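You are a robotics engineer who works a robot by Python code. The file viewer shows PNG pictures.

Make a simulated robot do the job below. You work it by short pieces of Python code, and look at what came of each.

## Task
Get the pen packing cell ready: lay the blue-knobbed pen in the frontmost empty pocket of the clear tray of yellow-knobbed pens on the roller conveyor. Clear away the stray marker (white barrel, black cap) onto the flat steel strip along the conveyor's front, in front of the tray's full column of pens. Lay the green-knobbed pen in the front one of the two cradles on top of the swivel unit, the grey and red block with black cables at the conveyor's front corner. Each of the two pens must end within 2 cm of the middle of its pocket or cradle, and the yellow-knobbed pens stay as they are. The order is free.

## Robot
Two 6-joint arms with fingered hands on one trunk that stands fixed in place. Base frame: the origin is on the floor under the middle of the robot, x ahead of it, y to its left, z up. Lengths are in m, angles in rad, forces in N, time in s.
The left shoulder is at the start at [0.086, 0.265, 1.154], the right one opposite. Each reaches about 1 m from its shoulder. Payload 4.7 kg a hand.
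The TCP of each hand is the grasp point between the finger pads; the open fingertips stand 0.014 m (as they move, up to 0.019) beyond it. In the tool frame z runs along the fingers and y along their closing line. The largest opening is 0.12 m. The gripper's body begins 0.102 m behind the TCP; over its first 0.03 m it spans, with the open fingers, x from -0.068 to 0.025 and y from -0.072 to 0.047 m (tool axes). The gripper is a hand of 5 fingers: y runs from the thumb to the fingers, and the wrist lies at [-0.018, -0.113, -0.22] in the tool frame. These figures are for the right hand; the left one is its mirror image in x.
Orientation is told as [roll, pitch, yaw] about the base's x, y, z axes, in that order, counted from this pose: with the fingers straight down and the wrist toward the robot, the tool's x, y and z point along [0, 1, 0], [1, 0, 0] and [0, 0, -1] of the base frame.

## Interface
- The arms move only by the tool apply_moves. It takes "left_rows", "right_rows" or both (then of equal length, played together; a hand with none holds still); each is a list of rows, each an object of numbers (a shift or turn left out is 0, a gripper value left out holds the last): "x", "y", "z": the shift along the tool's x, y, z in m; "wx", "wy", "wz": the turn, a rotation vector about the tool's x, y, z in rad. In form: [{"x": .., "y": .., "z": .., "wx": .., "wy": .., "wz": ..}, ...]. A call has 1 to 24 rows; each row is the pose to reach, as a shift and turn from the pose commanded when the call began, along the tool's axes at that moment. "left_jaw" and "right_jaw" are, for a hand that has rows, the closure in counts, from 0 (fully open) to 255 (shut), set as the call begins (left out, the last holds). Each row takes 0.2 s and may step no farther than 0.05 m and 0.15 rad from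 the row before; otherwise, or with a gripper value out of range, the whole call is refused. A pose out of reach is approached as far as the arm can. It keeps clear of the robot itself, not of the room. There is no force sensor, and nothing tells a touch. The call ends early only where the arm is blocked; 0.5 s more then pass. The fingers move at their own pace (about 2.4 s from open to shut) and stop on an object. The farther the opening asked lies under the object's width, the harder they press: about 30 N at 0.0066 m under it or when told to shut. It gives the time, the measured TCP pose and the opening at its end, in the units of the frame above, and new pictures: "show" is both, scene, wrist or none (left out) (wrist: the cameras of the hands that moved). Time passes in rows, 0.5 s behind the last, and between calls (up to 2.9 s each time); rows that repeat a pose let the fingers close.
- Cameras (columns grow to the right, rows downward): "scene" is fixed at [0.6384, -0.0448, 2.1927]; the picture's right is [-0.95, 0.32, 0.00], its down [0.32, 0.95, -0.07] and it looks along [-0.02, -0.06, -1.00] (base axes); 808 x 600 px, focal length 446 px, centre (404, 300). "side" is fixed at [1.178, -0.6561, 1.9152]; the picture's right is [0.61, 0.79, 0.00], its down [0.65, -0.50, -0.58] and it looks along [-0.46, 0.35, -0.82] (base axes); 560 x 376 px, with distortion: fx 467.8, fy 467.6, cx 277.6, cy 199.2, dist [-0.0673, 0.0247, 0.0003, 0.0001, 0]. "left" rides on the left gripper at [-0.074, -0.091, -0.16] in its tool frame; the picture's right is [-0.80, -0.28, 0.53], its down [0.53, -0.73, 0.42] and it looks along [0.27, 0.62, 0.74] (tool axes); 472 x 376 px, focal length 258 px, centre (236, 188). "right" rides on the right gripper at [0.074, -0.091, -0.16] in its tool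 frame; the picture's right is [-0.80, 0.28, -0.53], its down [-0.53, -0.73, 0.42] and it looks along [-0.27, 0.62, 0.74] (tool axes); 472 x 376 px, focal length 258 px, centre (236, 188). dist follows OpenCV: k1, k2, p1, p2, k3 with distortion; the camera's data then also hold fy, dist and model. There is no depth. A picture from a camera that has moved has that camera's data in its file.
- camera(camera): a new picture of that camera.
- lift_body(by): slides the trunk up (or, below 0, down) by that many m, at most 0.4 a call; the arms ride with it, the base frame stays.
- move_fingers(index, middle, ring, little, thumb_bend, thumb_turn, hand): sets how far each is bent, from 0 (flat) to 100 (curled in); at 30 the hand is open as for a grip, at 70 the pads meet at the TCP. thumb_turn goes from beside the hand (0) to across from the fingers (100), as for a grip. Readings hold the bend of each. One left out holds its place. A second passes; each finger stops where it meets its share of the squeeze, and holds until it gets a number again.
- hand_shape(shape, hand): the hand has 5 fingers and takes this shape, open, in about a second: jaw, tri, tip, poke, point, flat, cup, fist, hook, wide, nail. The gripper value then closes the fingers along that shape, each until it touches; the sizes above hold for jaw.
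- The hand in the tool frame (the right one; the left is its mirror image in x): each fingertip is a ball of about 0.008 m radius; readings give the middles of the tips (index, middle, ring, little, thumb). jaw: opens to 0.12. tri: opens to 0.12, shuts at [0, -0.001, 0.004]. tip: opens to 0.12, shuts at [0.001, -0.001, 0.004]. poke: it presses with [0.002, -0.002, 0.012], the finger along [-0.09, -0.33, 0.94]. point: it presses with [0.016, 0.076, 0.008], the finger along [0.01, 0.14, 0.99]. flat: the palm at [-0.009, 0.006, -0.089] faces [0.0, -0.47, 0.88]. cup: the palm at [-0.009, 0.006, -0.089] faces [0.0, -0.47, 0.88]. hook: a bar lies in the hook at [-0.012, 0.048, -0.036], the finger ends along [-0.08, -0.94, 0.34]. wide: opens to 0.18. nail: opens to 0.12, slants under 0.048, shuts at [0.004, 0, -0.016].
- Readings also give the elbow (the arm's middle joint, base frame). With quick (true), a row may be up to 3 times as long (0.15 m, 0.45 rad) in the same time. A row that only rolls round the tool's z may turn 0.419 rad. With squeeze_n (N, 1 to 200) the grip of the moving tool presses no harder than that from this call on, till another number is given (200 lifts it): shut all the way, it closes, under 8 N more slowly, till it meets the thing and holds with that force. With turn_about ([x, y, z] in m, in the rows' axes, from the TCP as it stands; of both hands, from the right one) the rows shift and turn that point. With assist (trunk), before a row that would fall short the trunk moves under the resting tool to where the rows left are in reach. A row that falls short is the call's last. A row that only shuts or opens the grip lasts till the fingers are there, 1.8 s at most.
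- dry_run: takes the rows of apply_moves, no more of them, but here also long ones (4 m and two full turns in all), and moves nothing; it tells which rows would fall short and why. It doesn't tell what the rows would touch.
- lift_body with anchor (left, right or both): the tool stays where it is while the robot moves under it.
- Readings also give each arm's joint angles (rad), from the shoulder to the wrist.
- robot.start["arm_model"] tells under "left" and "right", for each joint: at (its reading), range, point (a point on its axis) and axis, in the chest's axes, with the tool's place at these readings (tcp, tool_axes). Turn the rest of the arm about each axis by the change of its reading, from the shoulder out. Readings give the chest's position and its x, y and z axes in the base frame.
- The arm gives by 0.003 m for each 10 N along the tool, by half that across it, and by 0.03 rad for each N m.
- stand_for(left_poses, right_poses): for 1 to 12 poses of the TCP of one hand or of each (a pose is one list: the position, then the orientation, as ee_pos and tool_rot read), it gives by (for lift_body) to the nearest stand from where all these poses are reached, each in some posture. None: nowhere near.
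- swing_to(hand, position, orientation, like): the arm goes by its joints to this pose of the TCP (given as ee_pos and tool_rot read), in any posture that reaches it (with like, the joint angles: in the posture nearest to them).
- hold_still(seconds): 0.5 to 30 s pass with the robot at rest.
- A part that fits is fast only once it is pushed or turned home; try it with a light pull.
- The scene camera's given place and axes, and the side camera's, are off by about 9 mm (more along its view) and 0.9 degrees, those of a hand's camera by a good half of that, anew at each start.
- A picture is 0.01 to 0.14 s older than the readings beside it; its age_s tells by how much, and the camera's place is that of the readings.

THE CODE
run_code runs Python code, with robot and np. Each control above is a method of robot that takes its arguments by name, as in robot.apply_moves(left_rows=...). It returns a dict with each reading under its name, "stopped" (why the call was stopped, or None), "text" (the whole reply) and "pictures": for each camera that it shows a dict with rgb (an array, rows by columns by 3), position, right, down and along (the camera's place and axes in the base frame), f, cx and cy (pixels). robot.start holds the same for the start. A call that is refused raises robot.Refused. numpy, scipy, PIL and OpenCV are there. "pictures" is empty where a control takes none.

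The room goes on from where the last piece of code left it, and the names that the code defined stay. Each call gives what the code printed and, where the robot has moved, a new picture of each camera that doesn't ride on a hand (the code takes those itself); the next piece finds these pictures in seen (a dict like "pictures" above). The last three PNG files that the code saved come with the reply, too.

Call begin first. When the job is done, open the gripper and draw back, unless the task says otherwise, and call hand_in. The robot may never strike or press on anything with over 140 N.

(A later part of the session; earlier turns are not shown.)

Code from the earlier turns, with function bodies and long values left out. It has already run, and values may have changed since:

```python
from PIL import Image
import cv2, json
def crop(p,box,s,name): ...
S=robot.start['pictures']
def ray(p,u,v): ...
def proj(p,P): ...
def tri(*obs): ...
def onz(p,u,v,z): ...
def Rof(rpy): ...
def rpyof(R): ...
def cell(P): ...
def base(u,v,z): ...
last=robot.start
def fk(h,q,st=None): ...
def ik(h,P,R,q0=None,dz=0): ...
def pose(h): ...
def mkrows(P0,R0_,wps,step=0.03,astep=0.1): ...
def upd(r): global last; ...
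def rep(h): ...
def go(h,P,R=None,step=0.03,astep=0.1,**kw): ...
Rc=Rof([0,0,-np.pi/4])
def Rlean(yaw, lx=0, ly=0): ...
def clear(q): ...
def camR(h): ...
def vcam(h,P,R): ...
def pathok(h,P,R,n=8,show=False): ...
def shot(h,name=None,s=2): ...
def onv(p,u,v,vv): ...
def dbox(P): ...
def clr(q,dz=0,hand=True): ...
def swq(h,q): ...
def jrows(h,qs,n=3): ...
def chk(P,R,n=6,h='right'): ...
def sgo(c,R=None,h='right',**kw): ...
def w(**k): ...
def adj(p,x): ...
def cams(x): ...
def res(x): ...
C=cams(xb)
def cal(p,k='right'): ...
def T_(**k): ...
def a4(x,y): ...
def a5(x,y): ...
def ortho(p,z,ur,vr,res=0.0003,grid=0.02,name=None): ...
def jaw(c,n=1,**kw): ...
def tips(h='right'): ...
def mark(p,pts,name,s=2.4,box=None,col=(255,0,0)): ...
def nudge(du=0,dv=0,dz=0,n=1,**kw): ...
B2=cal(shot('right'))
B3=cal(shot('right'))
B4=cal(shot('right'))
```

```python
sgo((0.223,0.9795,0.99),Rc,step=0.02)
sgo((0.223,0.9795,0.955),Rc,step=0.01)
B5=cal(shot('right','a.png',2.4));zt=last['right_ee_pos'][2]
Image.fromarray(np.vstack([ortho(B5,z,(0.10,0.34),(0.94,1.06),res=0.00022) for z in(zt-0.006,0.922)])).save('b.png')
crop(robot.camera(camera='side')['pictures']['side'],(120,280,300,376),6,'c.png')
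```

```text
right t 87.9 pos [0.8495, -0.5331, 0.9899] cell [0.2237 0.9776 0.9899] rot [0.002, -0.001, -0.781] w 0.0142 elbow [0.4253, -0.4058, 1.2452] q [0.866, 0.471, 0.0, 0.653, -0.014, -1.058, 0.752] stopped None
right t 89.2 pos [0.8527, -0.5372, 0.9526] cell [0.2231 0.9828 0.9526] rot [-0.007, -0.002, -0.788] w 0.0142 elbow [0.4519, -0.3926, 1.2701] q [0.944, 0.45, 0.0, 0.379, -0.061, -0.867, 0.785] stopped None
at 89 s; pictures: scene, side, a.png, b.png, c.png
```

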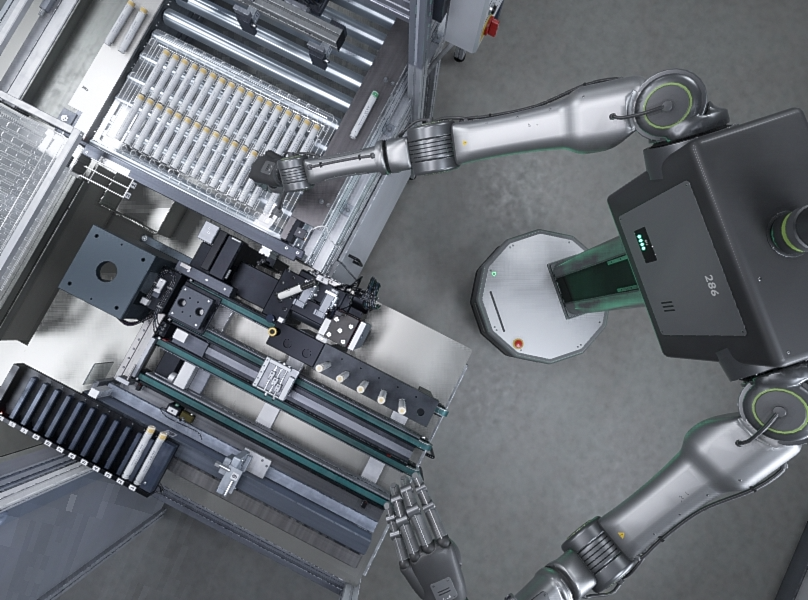

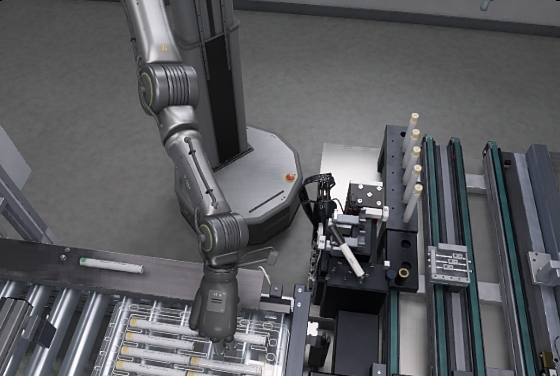

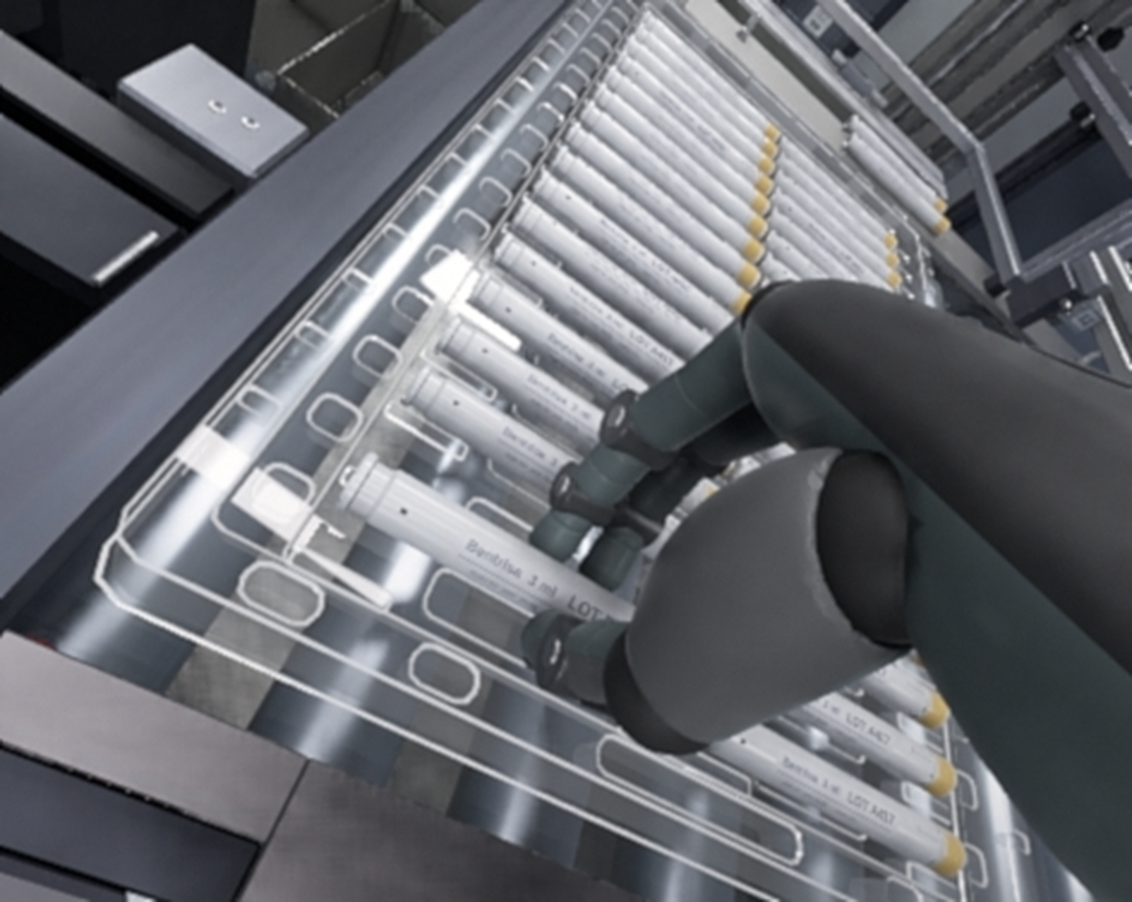

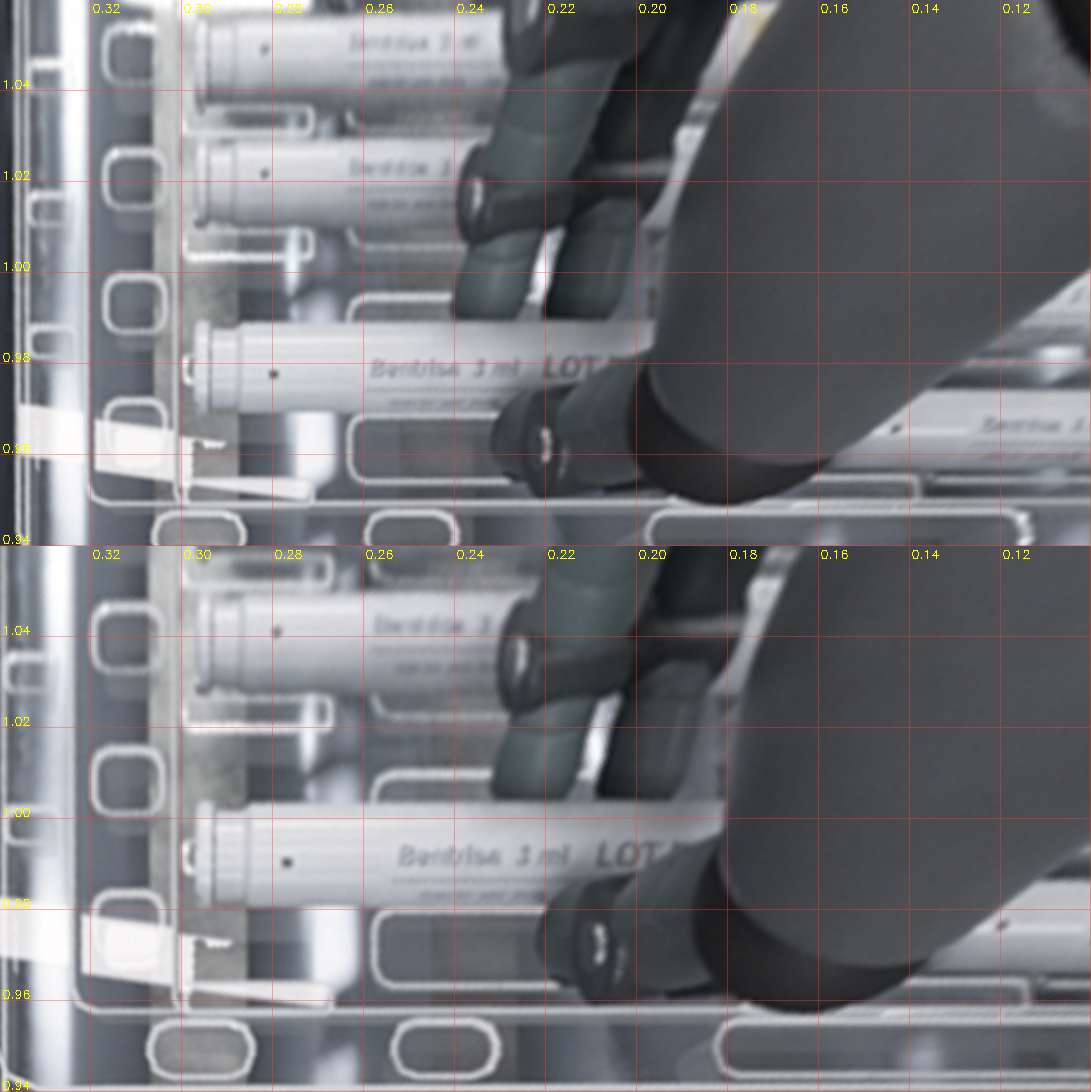

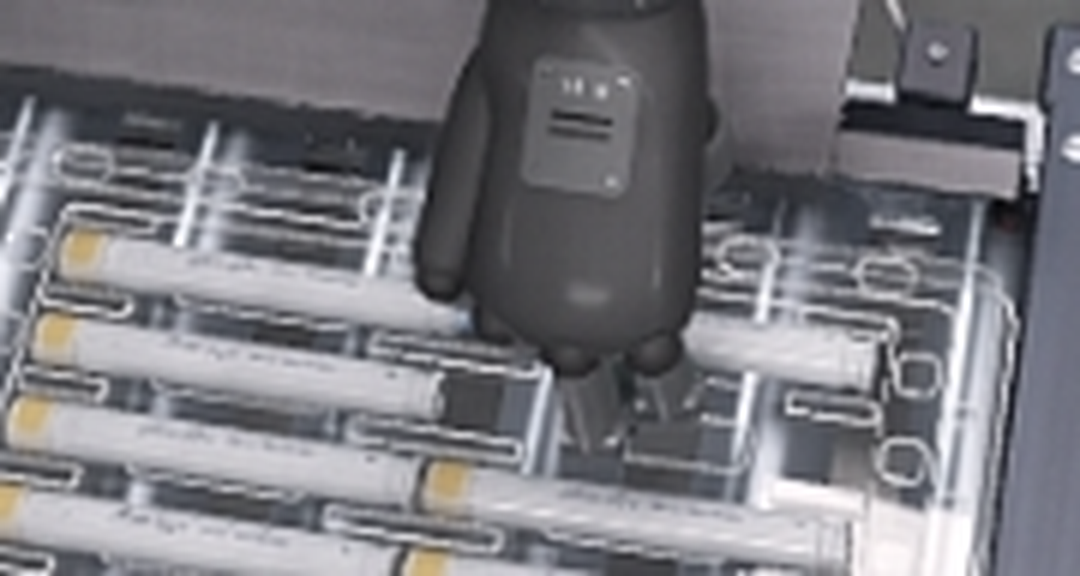

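```python
nudge(dz=0.012,n=2)
r=upd(robot.lift_body(by=-0.12,anchor='right'));rep('right');print(last['chest position'],last['left_ee_pos'])
sgo((0.2235,0.980,0.944),Rc,step=0.006)
def look_tray(name):
    B=cal(shot('right'));zt=last['right_ee_pos'][2]
    Image.fromarray(np.vstack([ortho(B,z,(0.10,0.34),(0.94,1.06),res=0.00022) for z in(zt-0.006,0.922)])).save(name);return B
B6=look_tray('b.png')
```

```text
[0.2208 0.9813 0.9673] [-0.007, -0.002, -0.788] 0.0142 tipz [0.9626 0.9625 0.9643] None
right t 93.5 pos [0.8494, -0.5373, 0.9684] cell [0.2207 0.9805 0.9684] rot [-0.007, -0.002, -0.788] w 0.0135 elbow [0.4287, -0.4293, 1.1411] q [0.881, 0.531, 0.0, 0.888, 0.031, -1.316, 0.712] stopped None
[0.0066, -0.0008, 1.3341] [0.6989, 0.2495, 1.2466]
right t 95.0 pos [0.851, -0.5349, 0.9458] cell [0.2235 0.98   0.9458] rot [0.0, 0.002, -0.789] w 0.0146 elbow [0.4288, -0.4198, 1.1387] q [0.881, 0.515, 0.0, 0.829, 0.026, -1.257, 0.723] stopped None
at 95 s; pictures: scene, side, b.png
```

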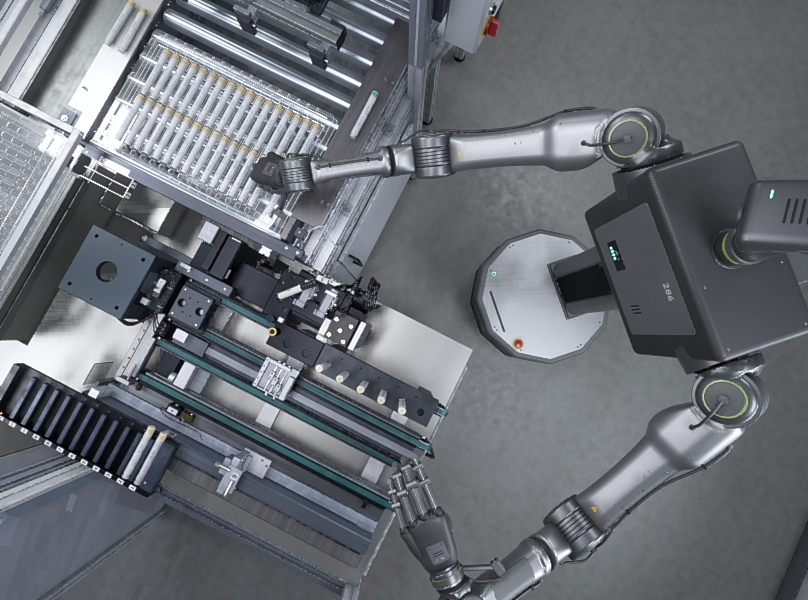

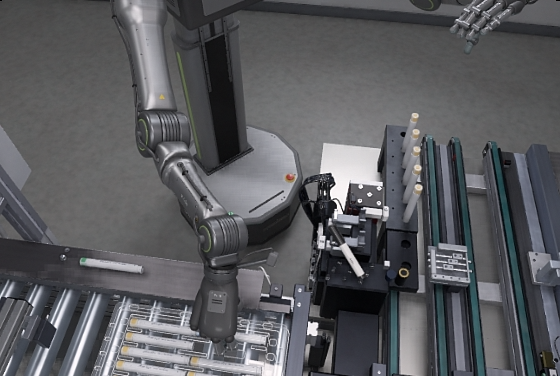

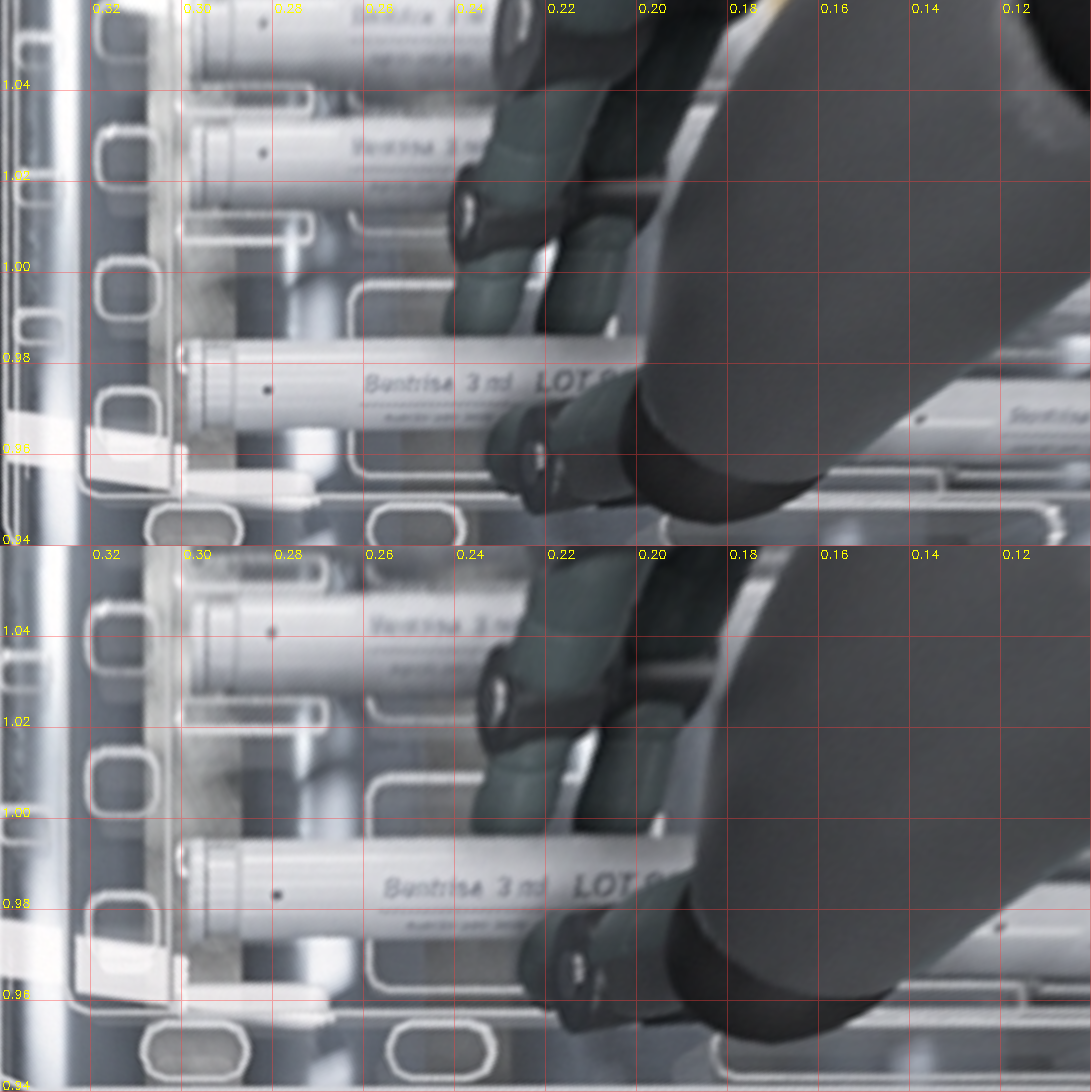

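```python
nudge(dv=0.001,dz=-0.004,n=2)
for i in range(4): nudge(dz=-0.002)
B7=look_tray('b.png')
```

```text
[0.2234 0.9811 0.9404] [0.0, 0.002, -0.789] 0.0153 tipz [0.9348 0.9355 0.938 ] None
[0.2226 0.9816 0.9393] [0.0, 0.002, -0.789] 0.0134 tipz [0.9337 0.9345 0.9375] None
[0.2235 0.9813 0.9389] [0.002, 0.002, -0.789] 0.0129 tipz [0.9333 0.934  0.9371] None
[0.2236 0.9812 0.9387] [0.002, 0.0, -0.789] 0.0129 tipz [0.9331 0.9339 0.9369] None
[0.2237 0.9813 0.9385] [0.002, 0.0, -0.789] 0.0129 tipz [0.9329 0.9337 0.9367] None
at 98 s; pictures: scene, side, b.png
```

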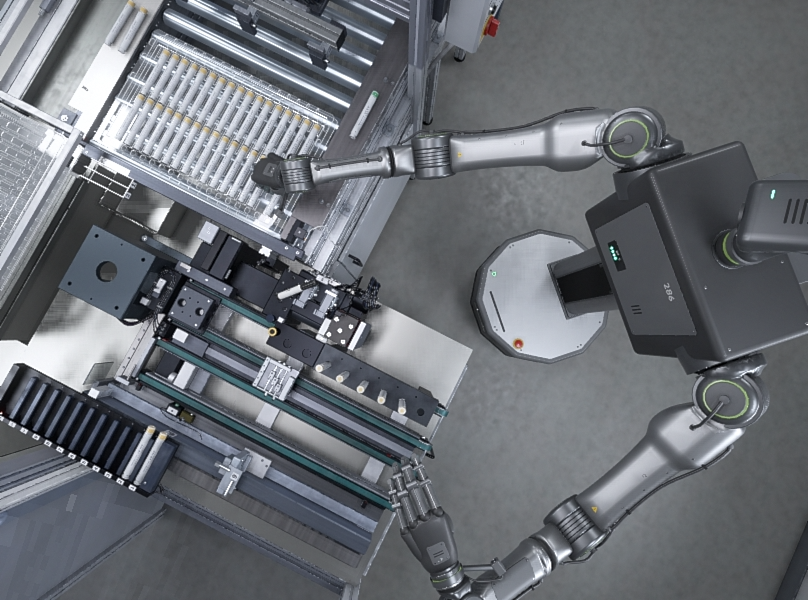

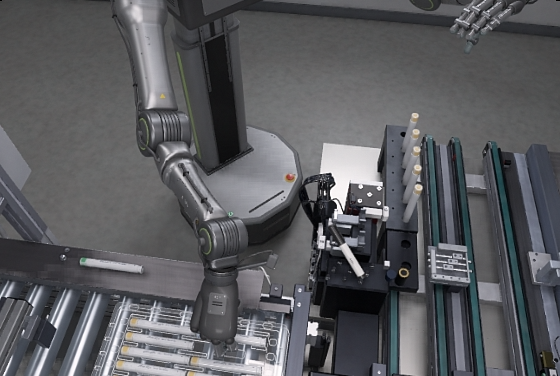

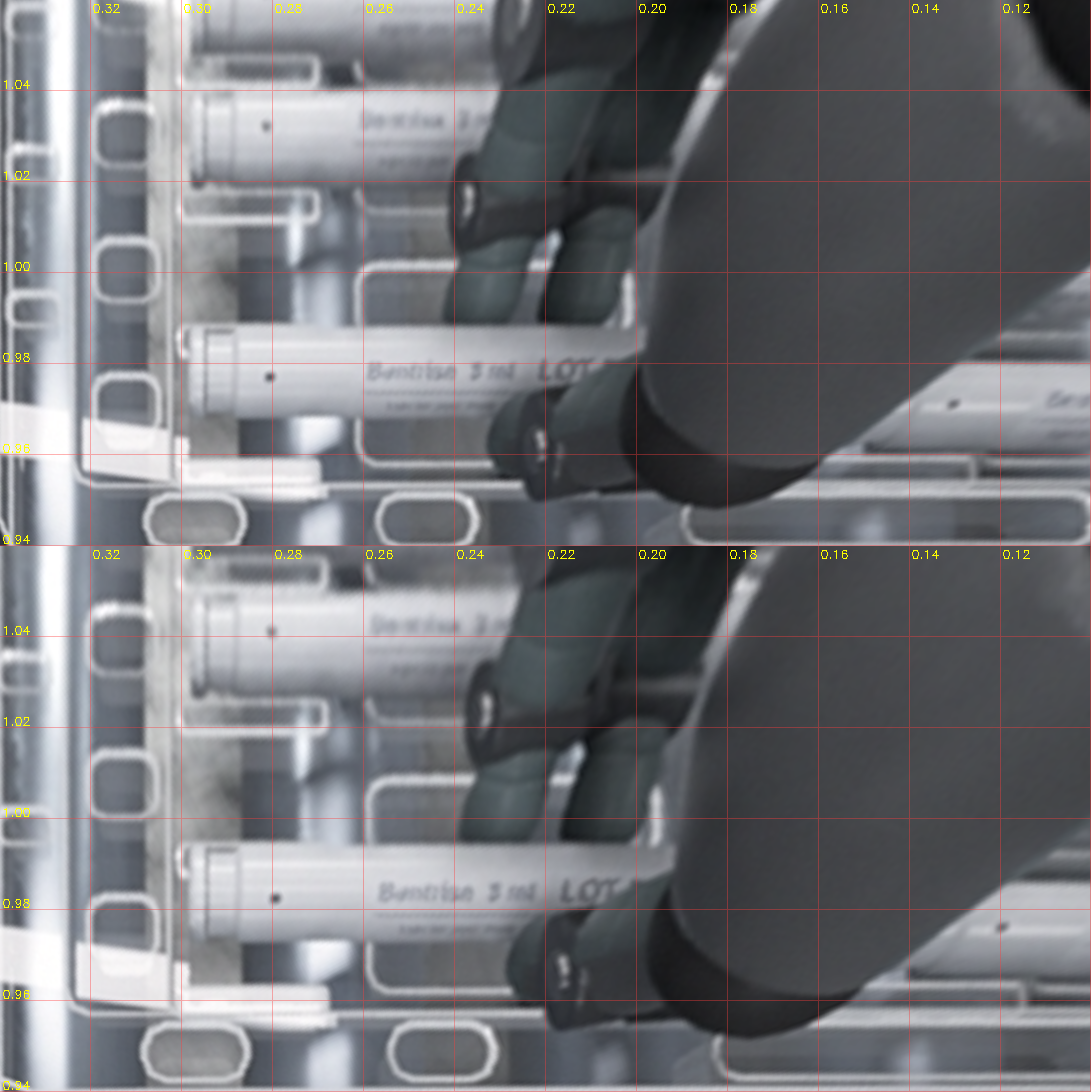

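```python
nudge(dz=0.006,dv=-0.0005,n=3)
jaw(205,n=2)
jaw(198,n=2)
B8=look_tray('a.png')
```

```text
[0.2234 0.9814 0.939 ] [0.002, 0.002, -0.789] 0.0121 tipz [0.9337 0.9341 0.9372] None
205 0.0229 [62.0, 62.0, 100.0, 100.0, 61.0, 100.0] [[0.0106, 0.019, 0.0056], [-0.0106, 0.019, 0.0047], [-0.0298, -0.0055, -0.0784], [-0.044, -0.0061, -0.0847], [0.0003, -0.0226, 0.0029]]
198 0.0288 [60.0, 61.0, 96.0, 97.0, 60.0, 100.0] [[0.0109, 0.0216, 0.0048], [-0.0108, 0.0218, 0.0036], [-0.0296, -0.0103, -0.0668], [-0.043, -0.01, -0.074], [-0.0005, -0.0259, 0.0043]]
at 101 s; pictures: scene, side, a.png
```

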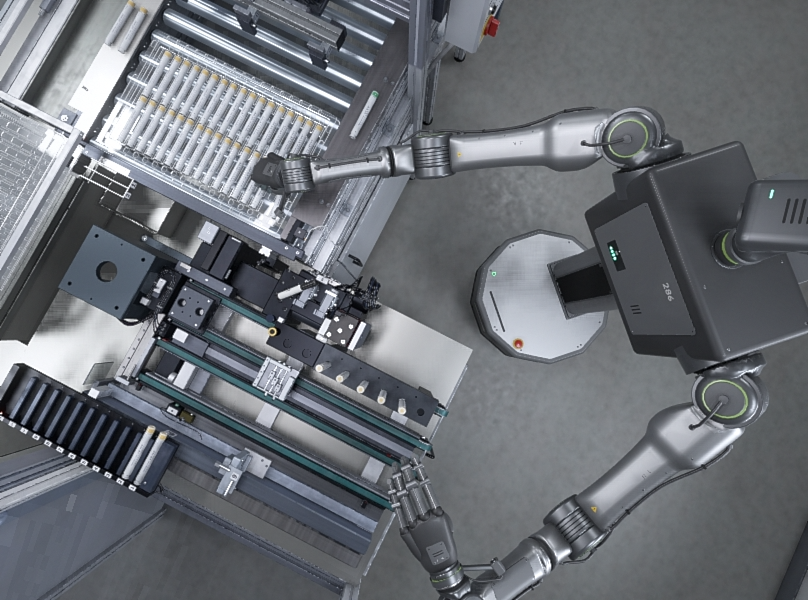

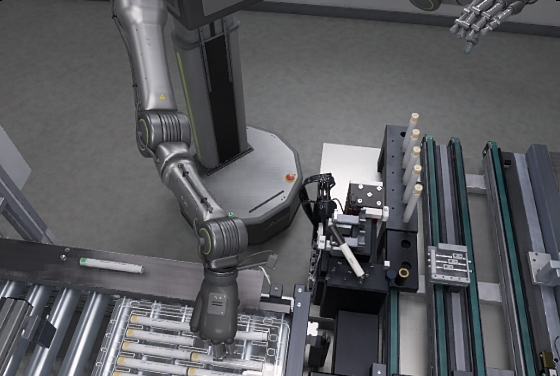

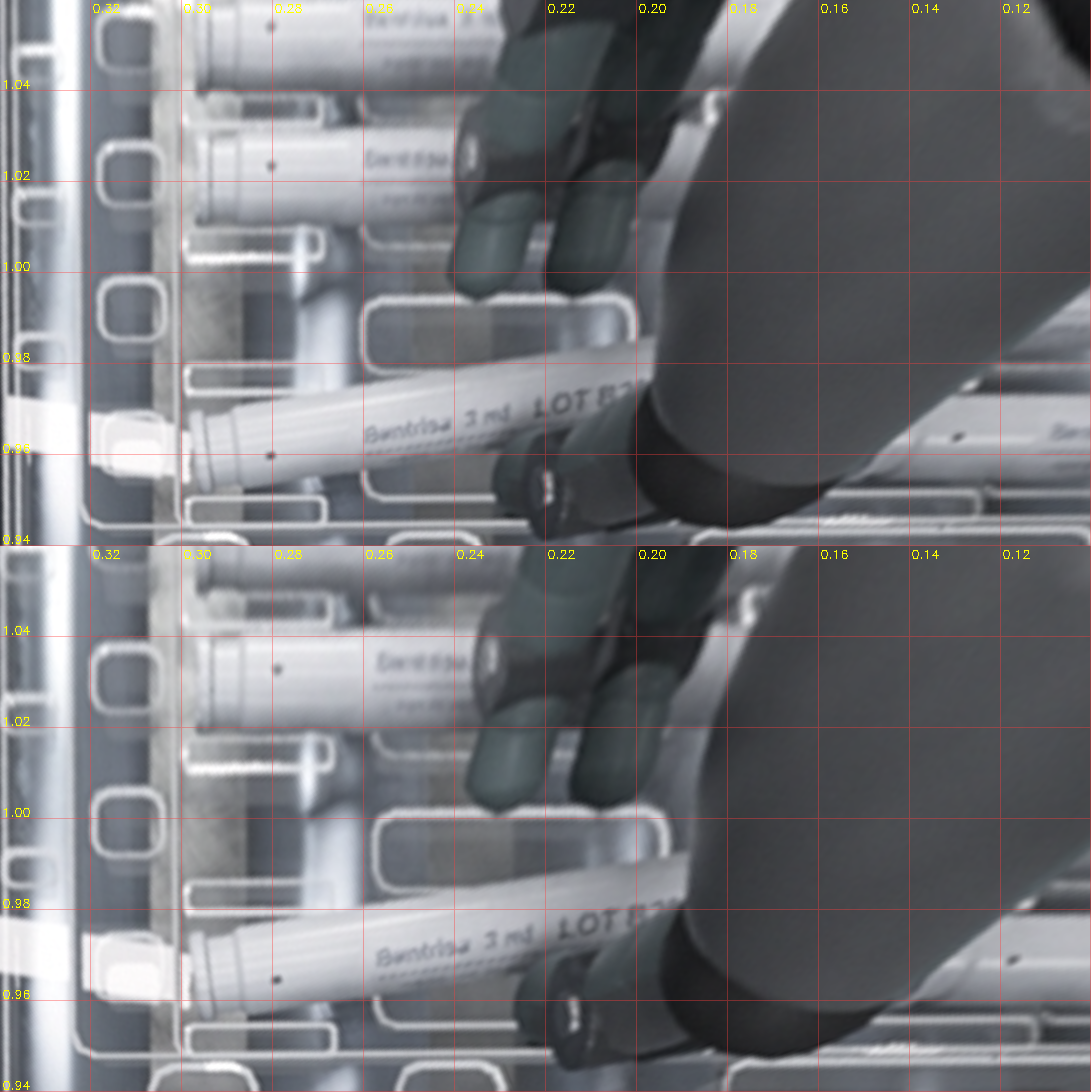

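```python
nudge(dz=0.03,n=6)
sgo((0.15,0.96,1.0),Rc,step=0.02)
B9=cal(shot('right','a.png',2.4))
ortho(B9,0.924,(0.08,0.35),(0.91,1.06),res=0.00022,name='b.png');
crop(robot.camera(camera='side')['pictures']['side'],(120,280,300,376),6,'c.png')
```

```text
[0.2227 0.9815 0.9665] [-0.002, 0.002, -0.789] 0.0277 tipz [0.9616 0.9629 0.9636] None
right t 105.7 pos [0.7872, -0.5711, 1.0001] cell [0.1528 0.9605 1.0001] rot [0.008, -0.002, -0.783] w 0.0277 elbow [0.3756, -0.4882, 1.1191] q [0.73, 0.649, 0.0, 1.22, 0.168, -1.492, 0.712] stopped None
at 106 s; pictures: scene, side, a.png, b.png, c.png
```

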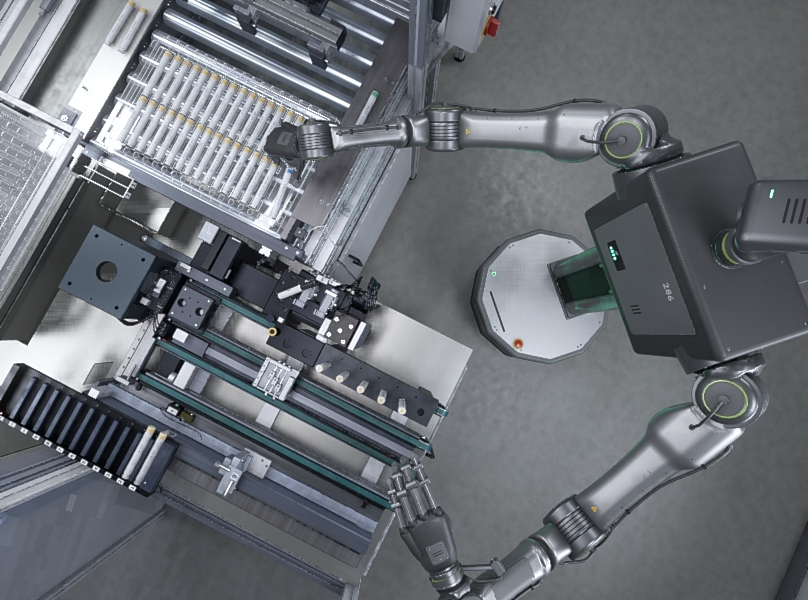

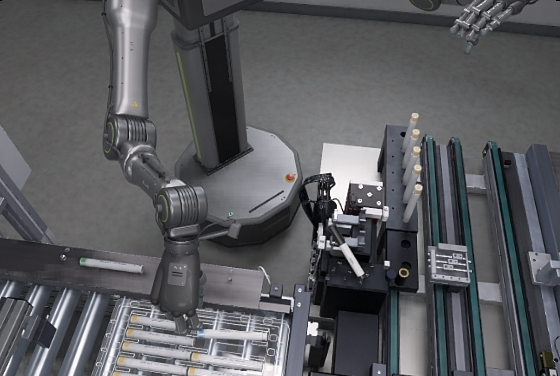

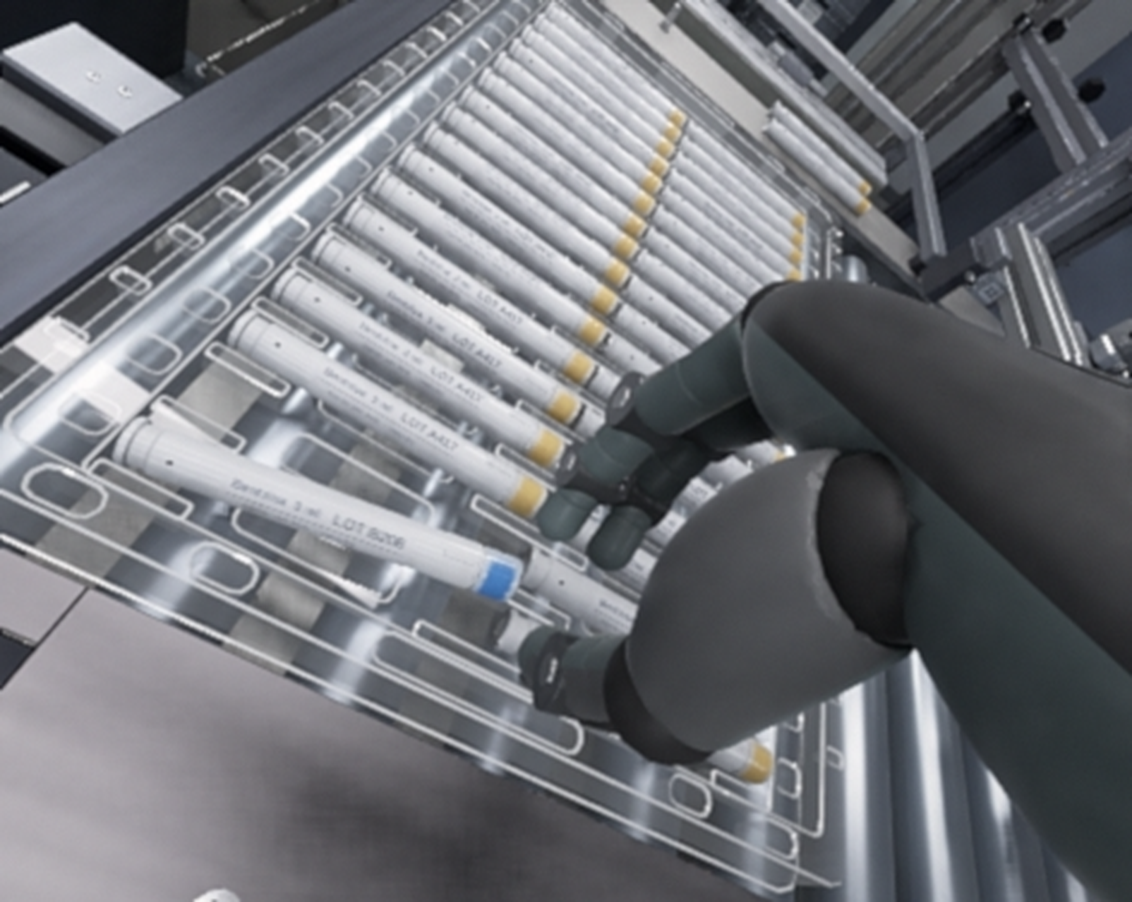

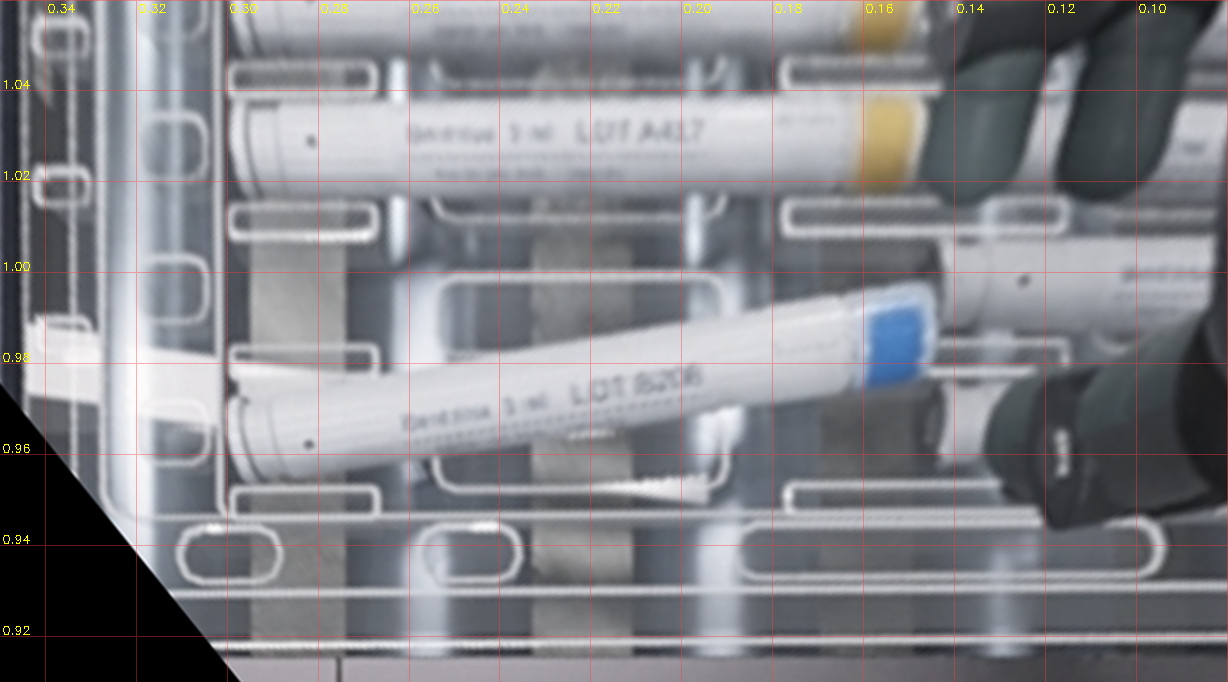

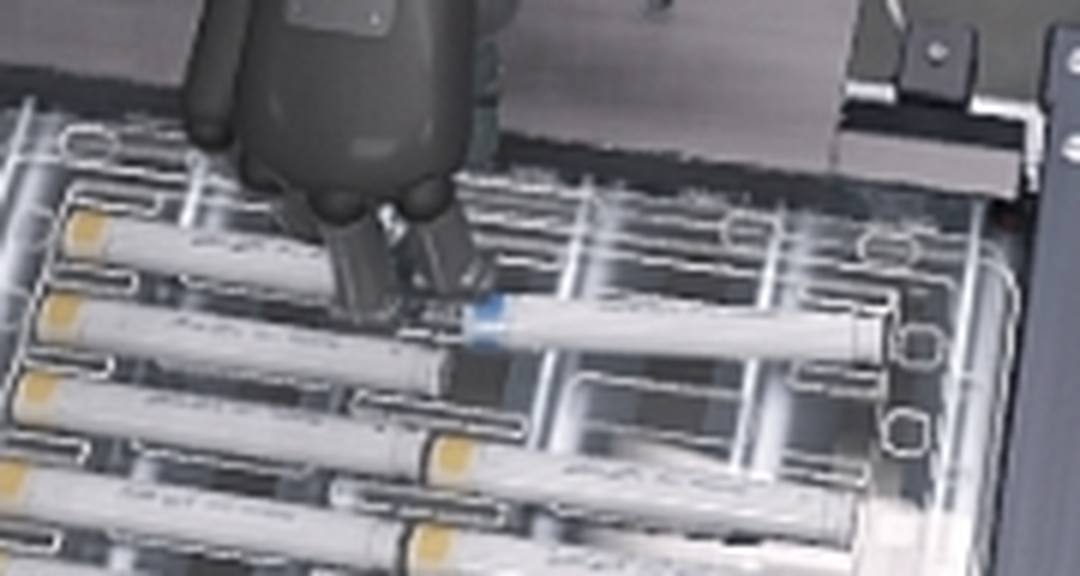

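```python
sdn=cal(seen['side'],'side');scn=cal(seen['scene'],'scene')
X,e=tri((B9,497/2.4,578/2.4),(sdn,120+487/6,280+320/6));print('knob',cell(X),e)
def tray_shift(p,box=(150,50,260,175)):
    a=cv2.cvtColor(S['scene']['rgb'],cv2.COLOR_RGB2GRAY).astype('f4');b=cv2.cvtColor(p['rgb'],cv2.COLOR_RGB2GRAY).astype('f4')
    def yel(im):
        im=im.astype('f4');return np.clip(im[...,0]-im[...,2]-10,0,None)
    out=[]
    A=yel(S['scene']['rgb']);B=yel(p['rgb'])
    for (x,y) in [(80+344/4,10+170/4),(80+243/4,10+348/4),(80+682/4,10+337/4),(80+582/4,10+516/4),(80+946/4,10+467/4),(80+772/4,10+612/4)]:
        cs=[]
        for I in(A,B):
            cx,cy=x,y
            for it in range(6):
                yy,xx=np.mgrid[0:600,0:808];m=I*(((xx+.5-cx)**2+(yy+.5-cy)**2)<5.0**2)
                if m.sum()<1: break
                cx,cy=(m*(xx+.5)).sum()/m.sum(),(m*(yy+.5)).sum()/m.sum()
            cs.append(cell(onz(C['sc'],cx,cy,0.925)))
        out.append((cs[1]-cs[0])[:2])
    return np.array(out)
print(tray_shift(seen['scene']))
sgo((0.19,0.99,1.0),Rc,step=0.02)
r=upd(robot.hand_shape(shape='poke',hand='right'));print(last['right_bend'],last['right_fingertips']);print(tips())
B10=cal(shot('right','a.png',2.4))
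```

```text
knob [0.1575 0.9806 0.9327] [0.0005, 0.0005]
[[ 0.0019 -0.0055]
 [ 0.0021 -0.0091]
 [ 0.0006 -0.0089]
 [ 0.0005 -0.0087]
 [-0.0001  0.0012]
 [ 0.0023 -0.0082]]
right t 106.7 pos [0.8323, -0.5669, 0.9978] cell [0.1877 0.9894 0.9978] rot [-0.004, 0.003, -0.782] w 0.0277 elbow [0.4188, -0.4555, 1.15] q [0.86, 0.602, 0.0, 0.976, 0.108, -1.382, 0.674] stopped None
[70.0, 92.0, 93.0, 92.0, 100.0, 94.0] [[0.0031, 0.0047, 0.0046], [-0.0103, -0.0041, -0.0537], [-0.03, -0.0084, -0.0632], [-0.0458, -0.0098, -0.0655], [0.0128, 0.001, -0.0462]]
[[0.1908 0.994  0.9936]
 [0.1775 0.985  1.0519]
 [0.1578 0.9807 1.0614]
 [0.142  0.9793 1.0637]
 [0.2006 0.99   1.0444]]
at 108 s; pictures: scene, side, a.png
```

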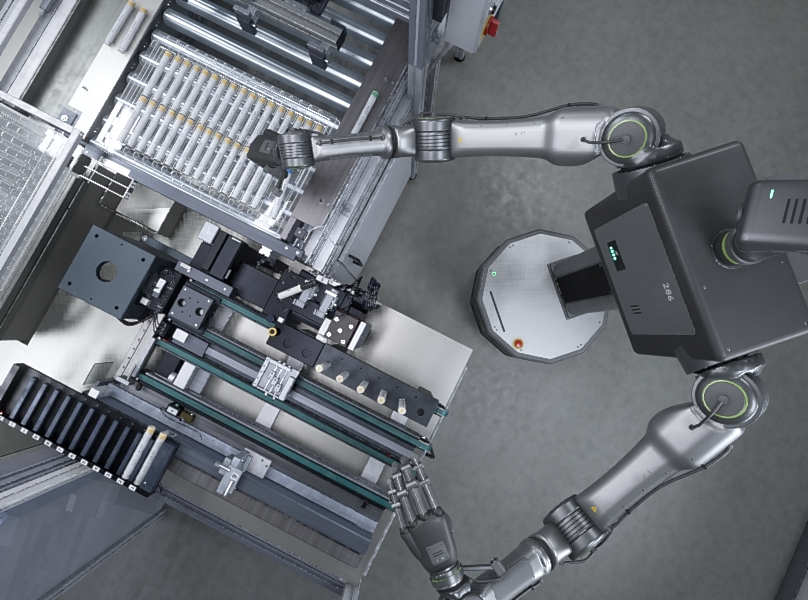

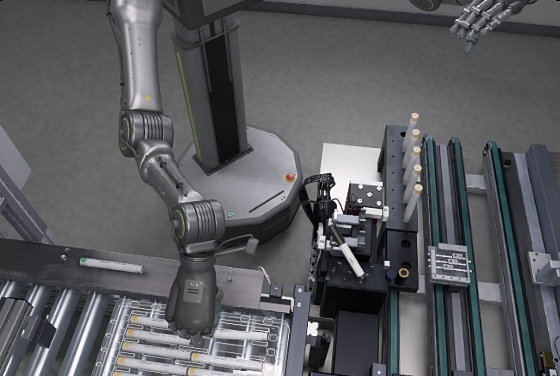

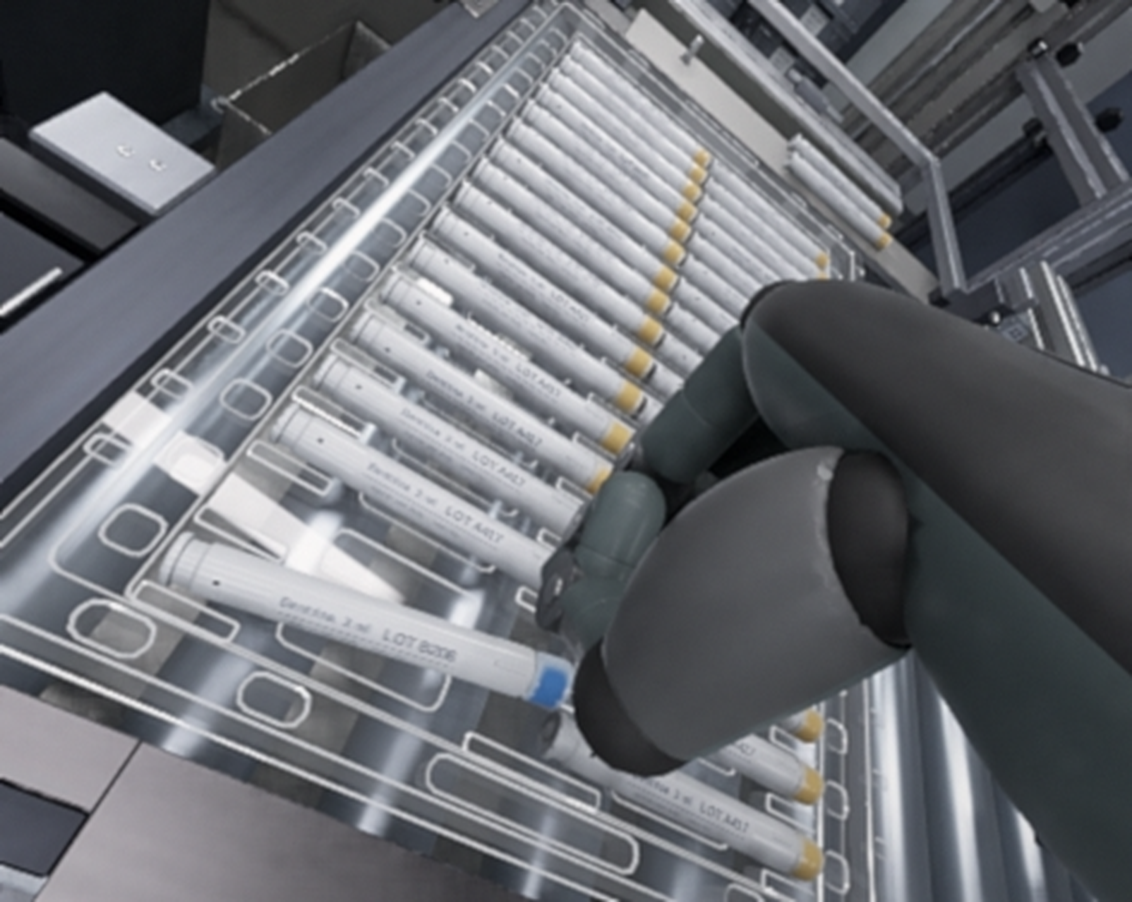

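```python
def tipgo(c,R=Rc,i=0,**kw):
    t=np.array(last['right_fingertips'][i]);P=base(*c)-R@t
    r=sgo(cell(P),R,**kw);print('   tip',tips()[i]);return r
tipgo((0.175,1.001,0.965),step=0.012)
tipgo((0.175,1.001,0.945),step=0.006)
tipgo((0.175,1.001,0.9365),step=0.003)
B11=cal(shot('right','a.png',2.4))
```

```text
right t 109.5 pos [0.8247, -0.5819, 0.9704] cell [0.1717 0.9946 0.9704] rot [0.004, 0.005, -0.788] w 0.0 elbow [0.406, -0.4648, 1.1399] q [0.829, 0.607, 0.0, 0.934, 0.122, -1.314, 0.677] stopped None
   tip [0.1744 0.9945 0.9675]
right t 110.8 pos [0.8301, -0.5883, 0.9488] cell [0.171  1.003  0.9488] rot [-0.008, 0.004, -0.789] w 0.0 elbow [0.4142, -0.456, 1.1403] q [0.841, 0.593, 0.0, 0.846, 0.101, -1.243, 0.672] stopped None
   tip [0.1737 1.0029 0.9459]
right t 112.1 pos [0.8295, -0.5848, 0.9385] cell [0.173  1.0001 0.9385] rot [0.004, -0.005, -0.781] w 0.0 elbow [0.4071, -0.4531, 1.1346] q [0.827, 0.586, 0.0, 0.846, 0.103, -1.213, 0.675] stopped None
   tip [0.1757 1.     0.9356]
at 112 s; pictures: scene, side, a.png
```

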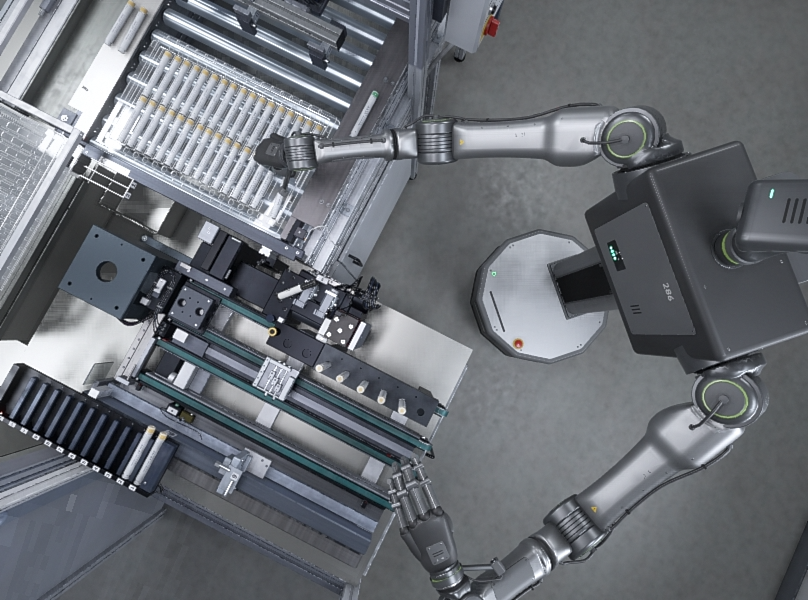

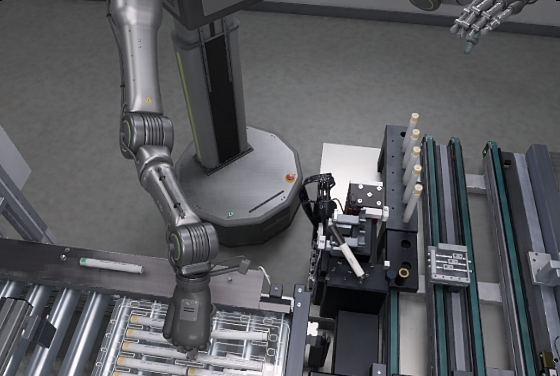

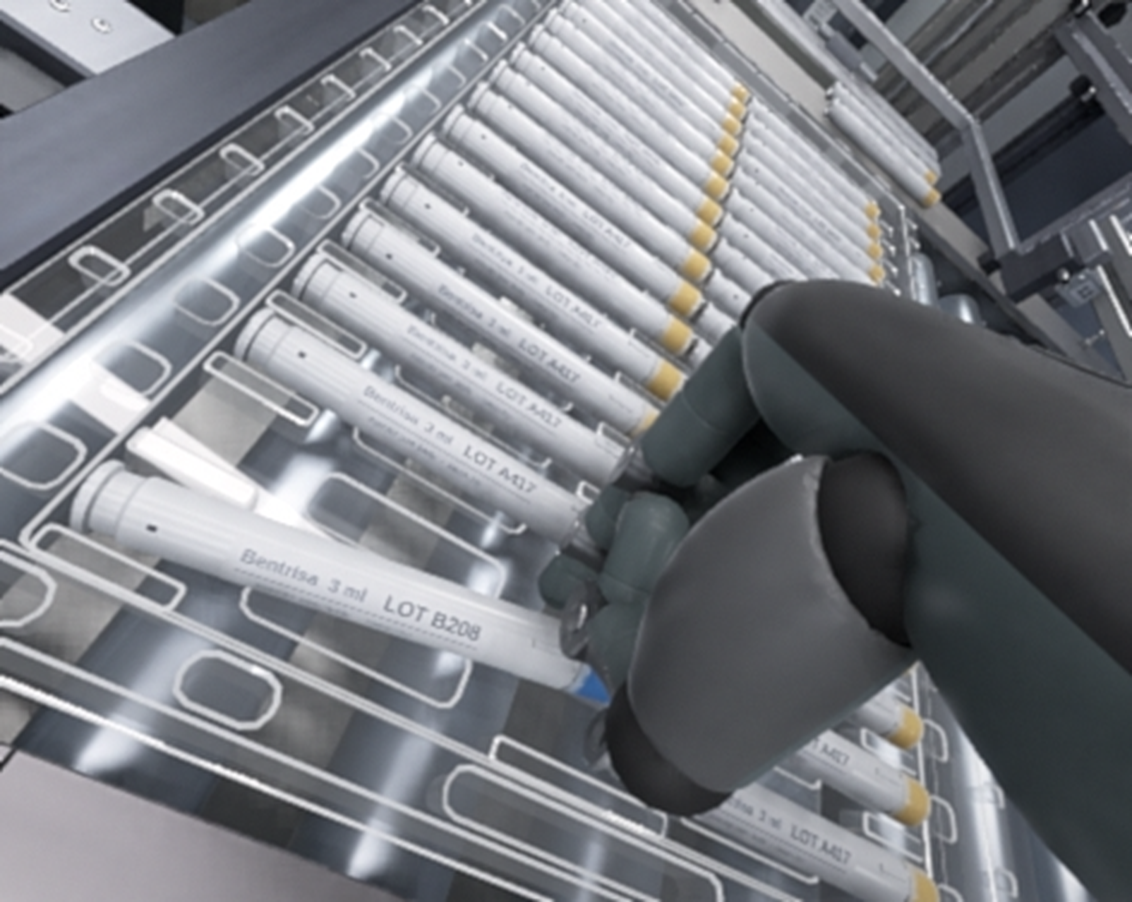

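```python
nudge(dv=-0.008,n=4)
B12=cal(shot('right','a.png',2.4))
nudge(dv=-0.005,n=4)
B13=cal(shot('right','b.png',2.4))
```

```text
[0.1734 0.9921 0.9383] [0.004, -0.005, -0.781] 0.0 tipz [0.9354 0.9946 0.9872] None
[0.1741 0.9881 0.9398] [0.004, -0.005, -0.781] 0.0 tipz [0.9369 0.9961 0.9887] None
at 115 s; pictures: scene, side, a.png, b.png
```

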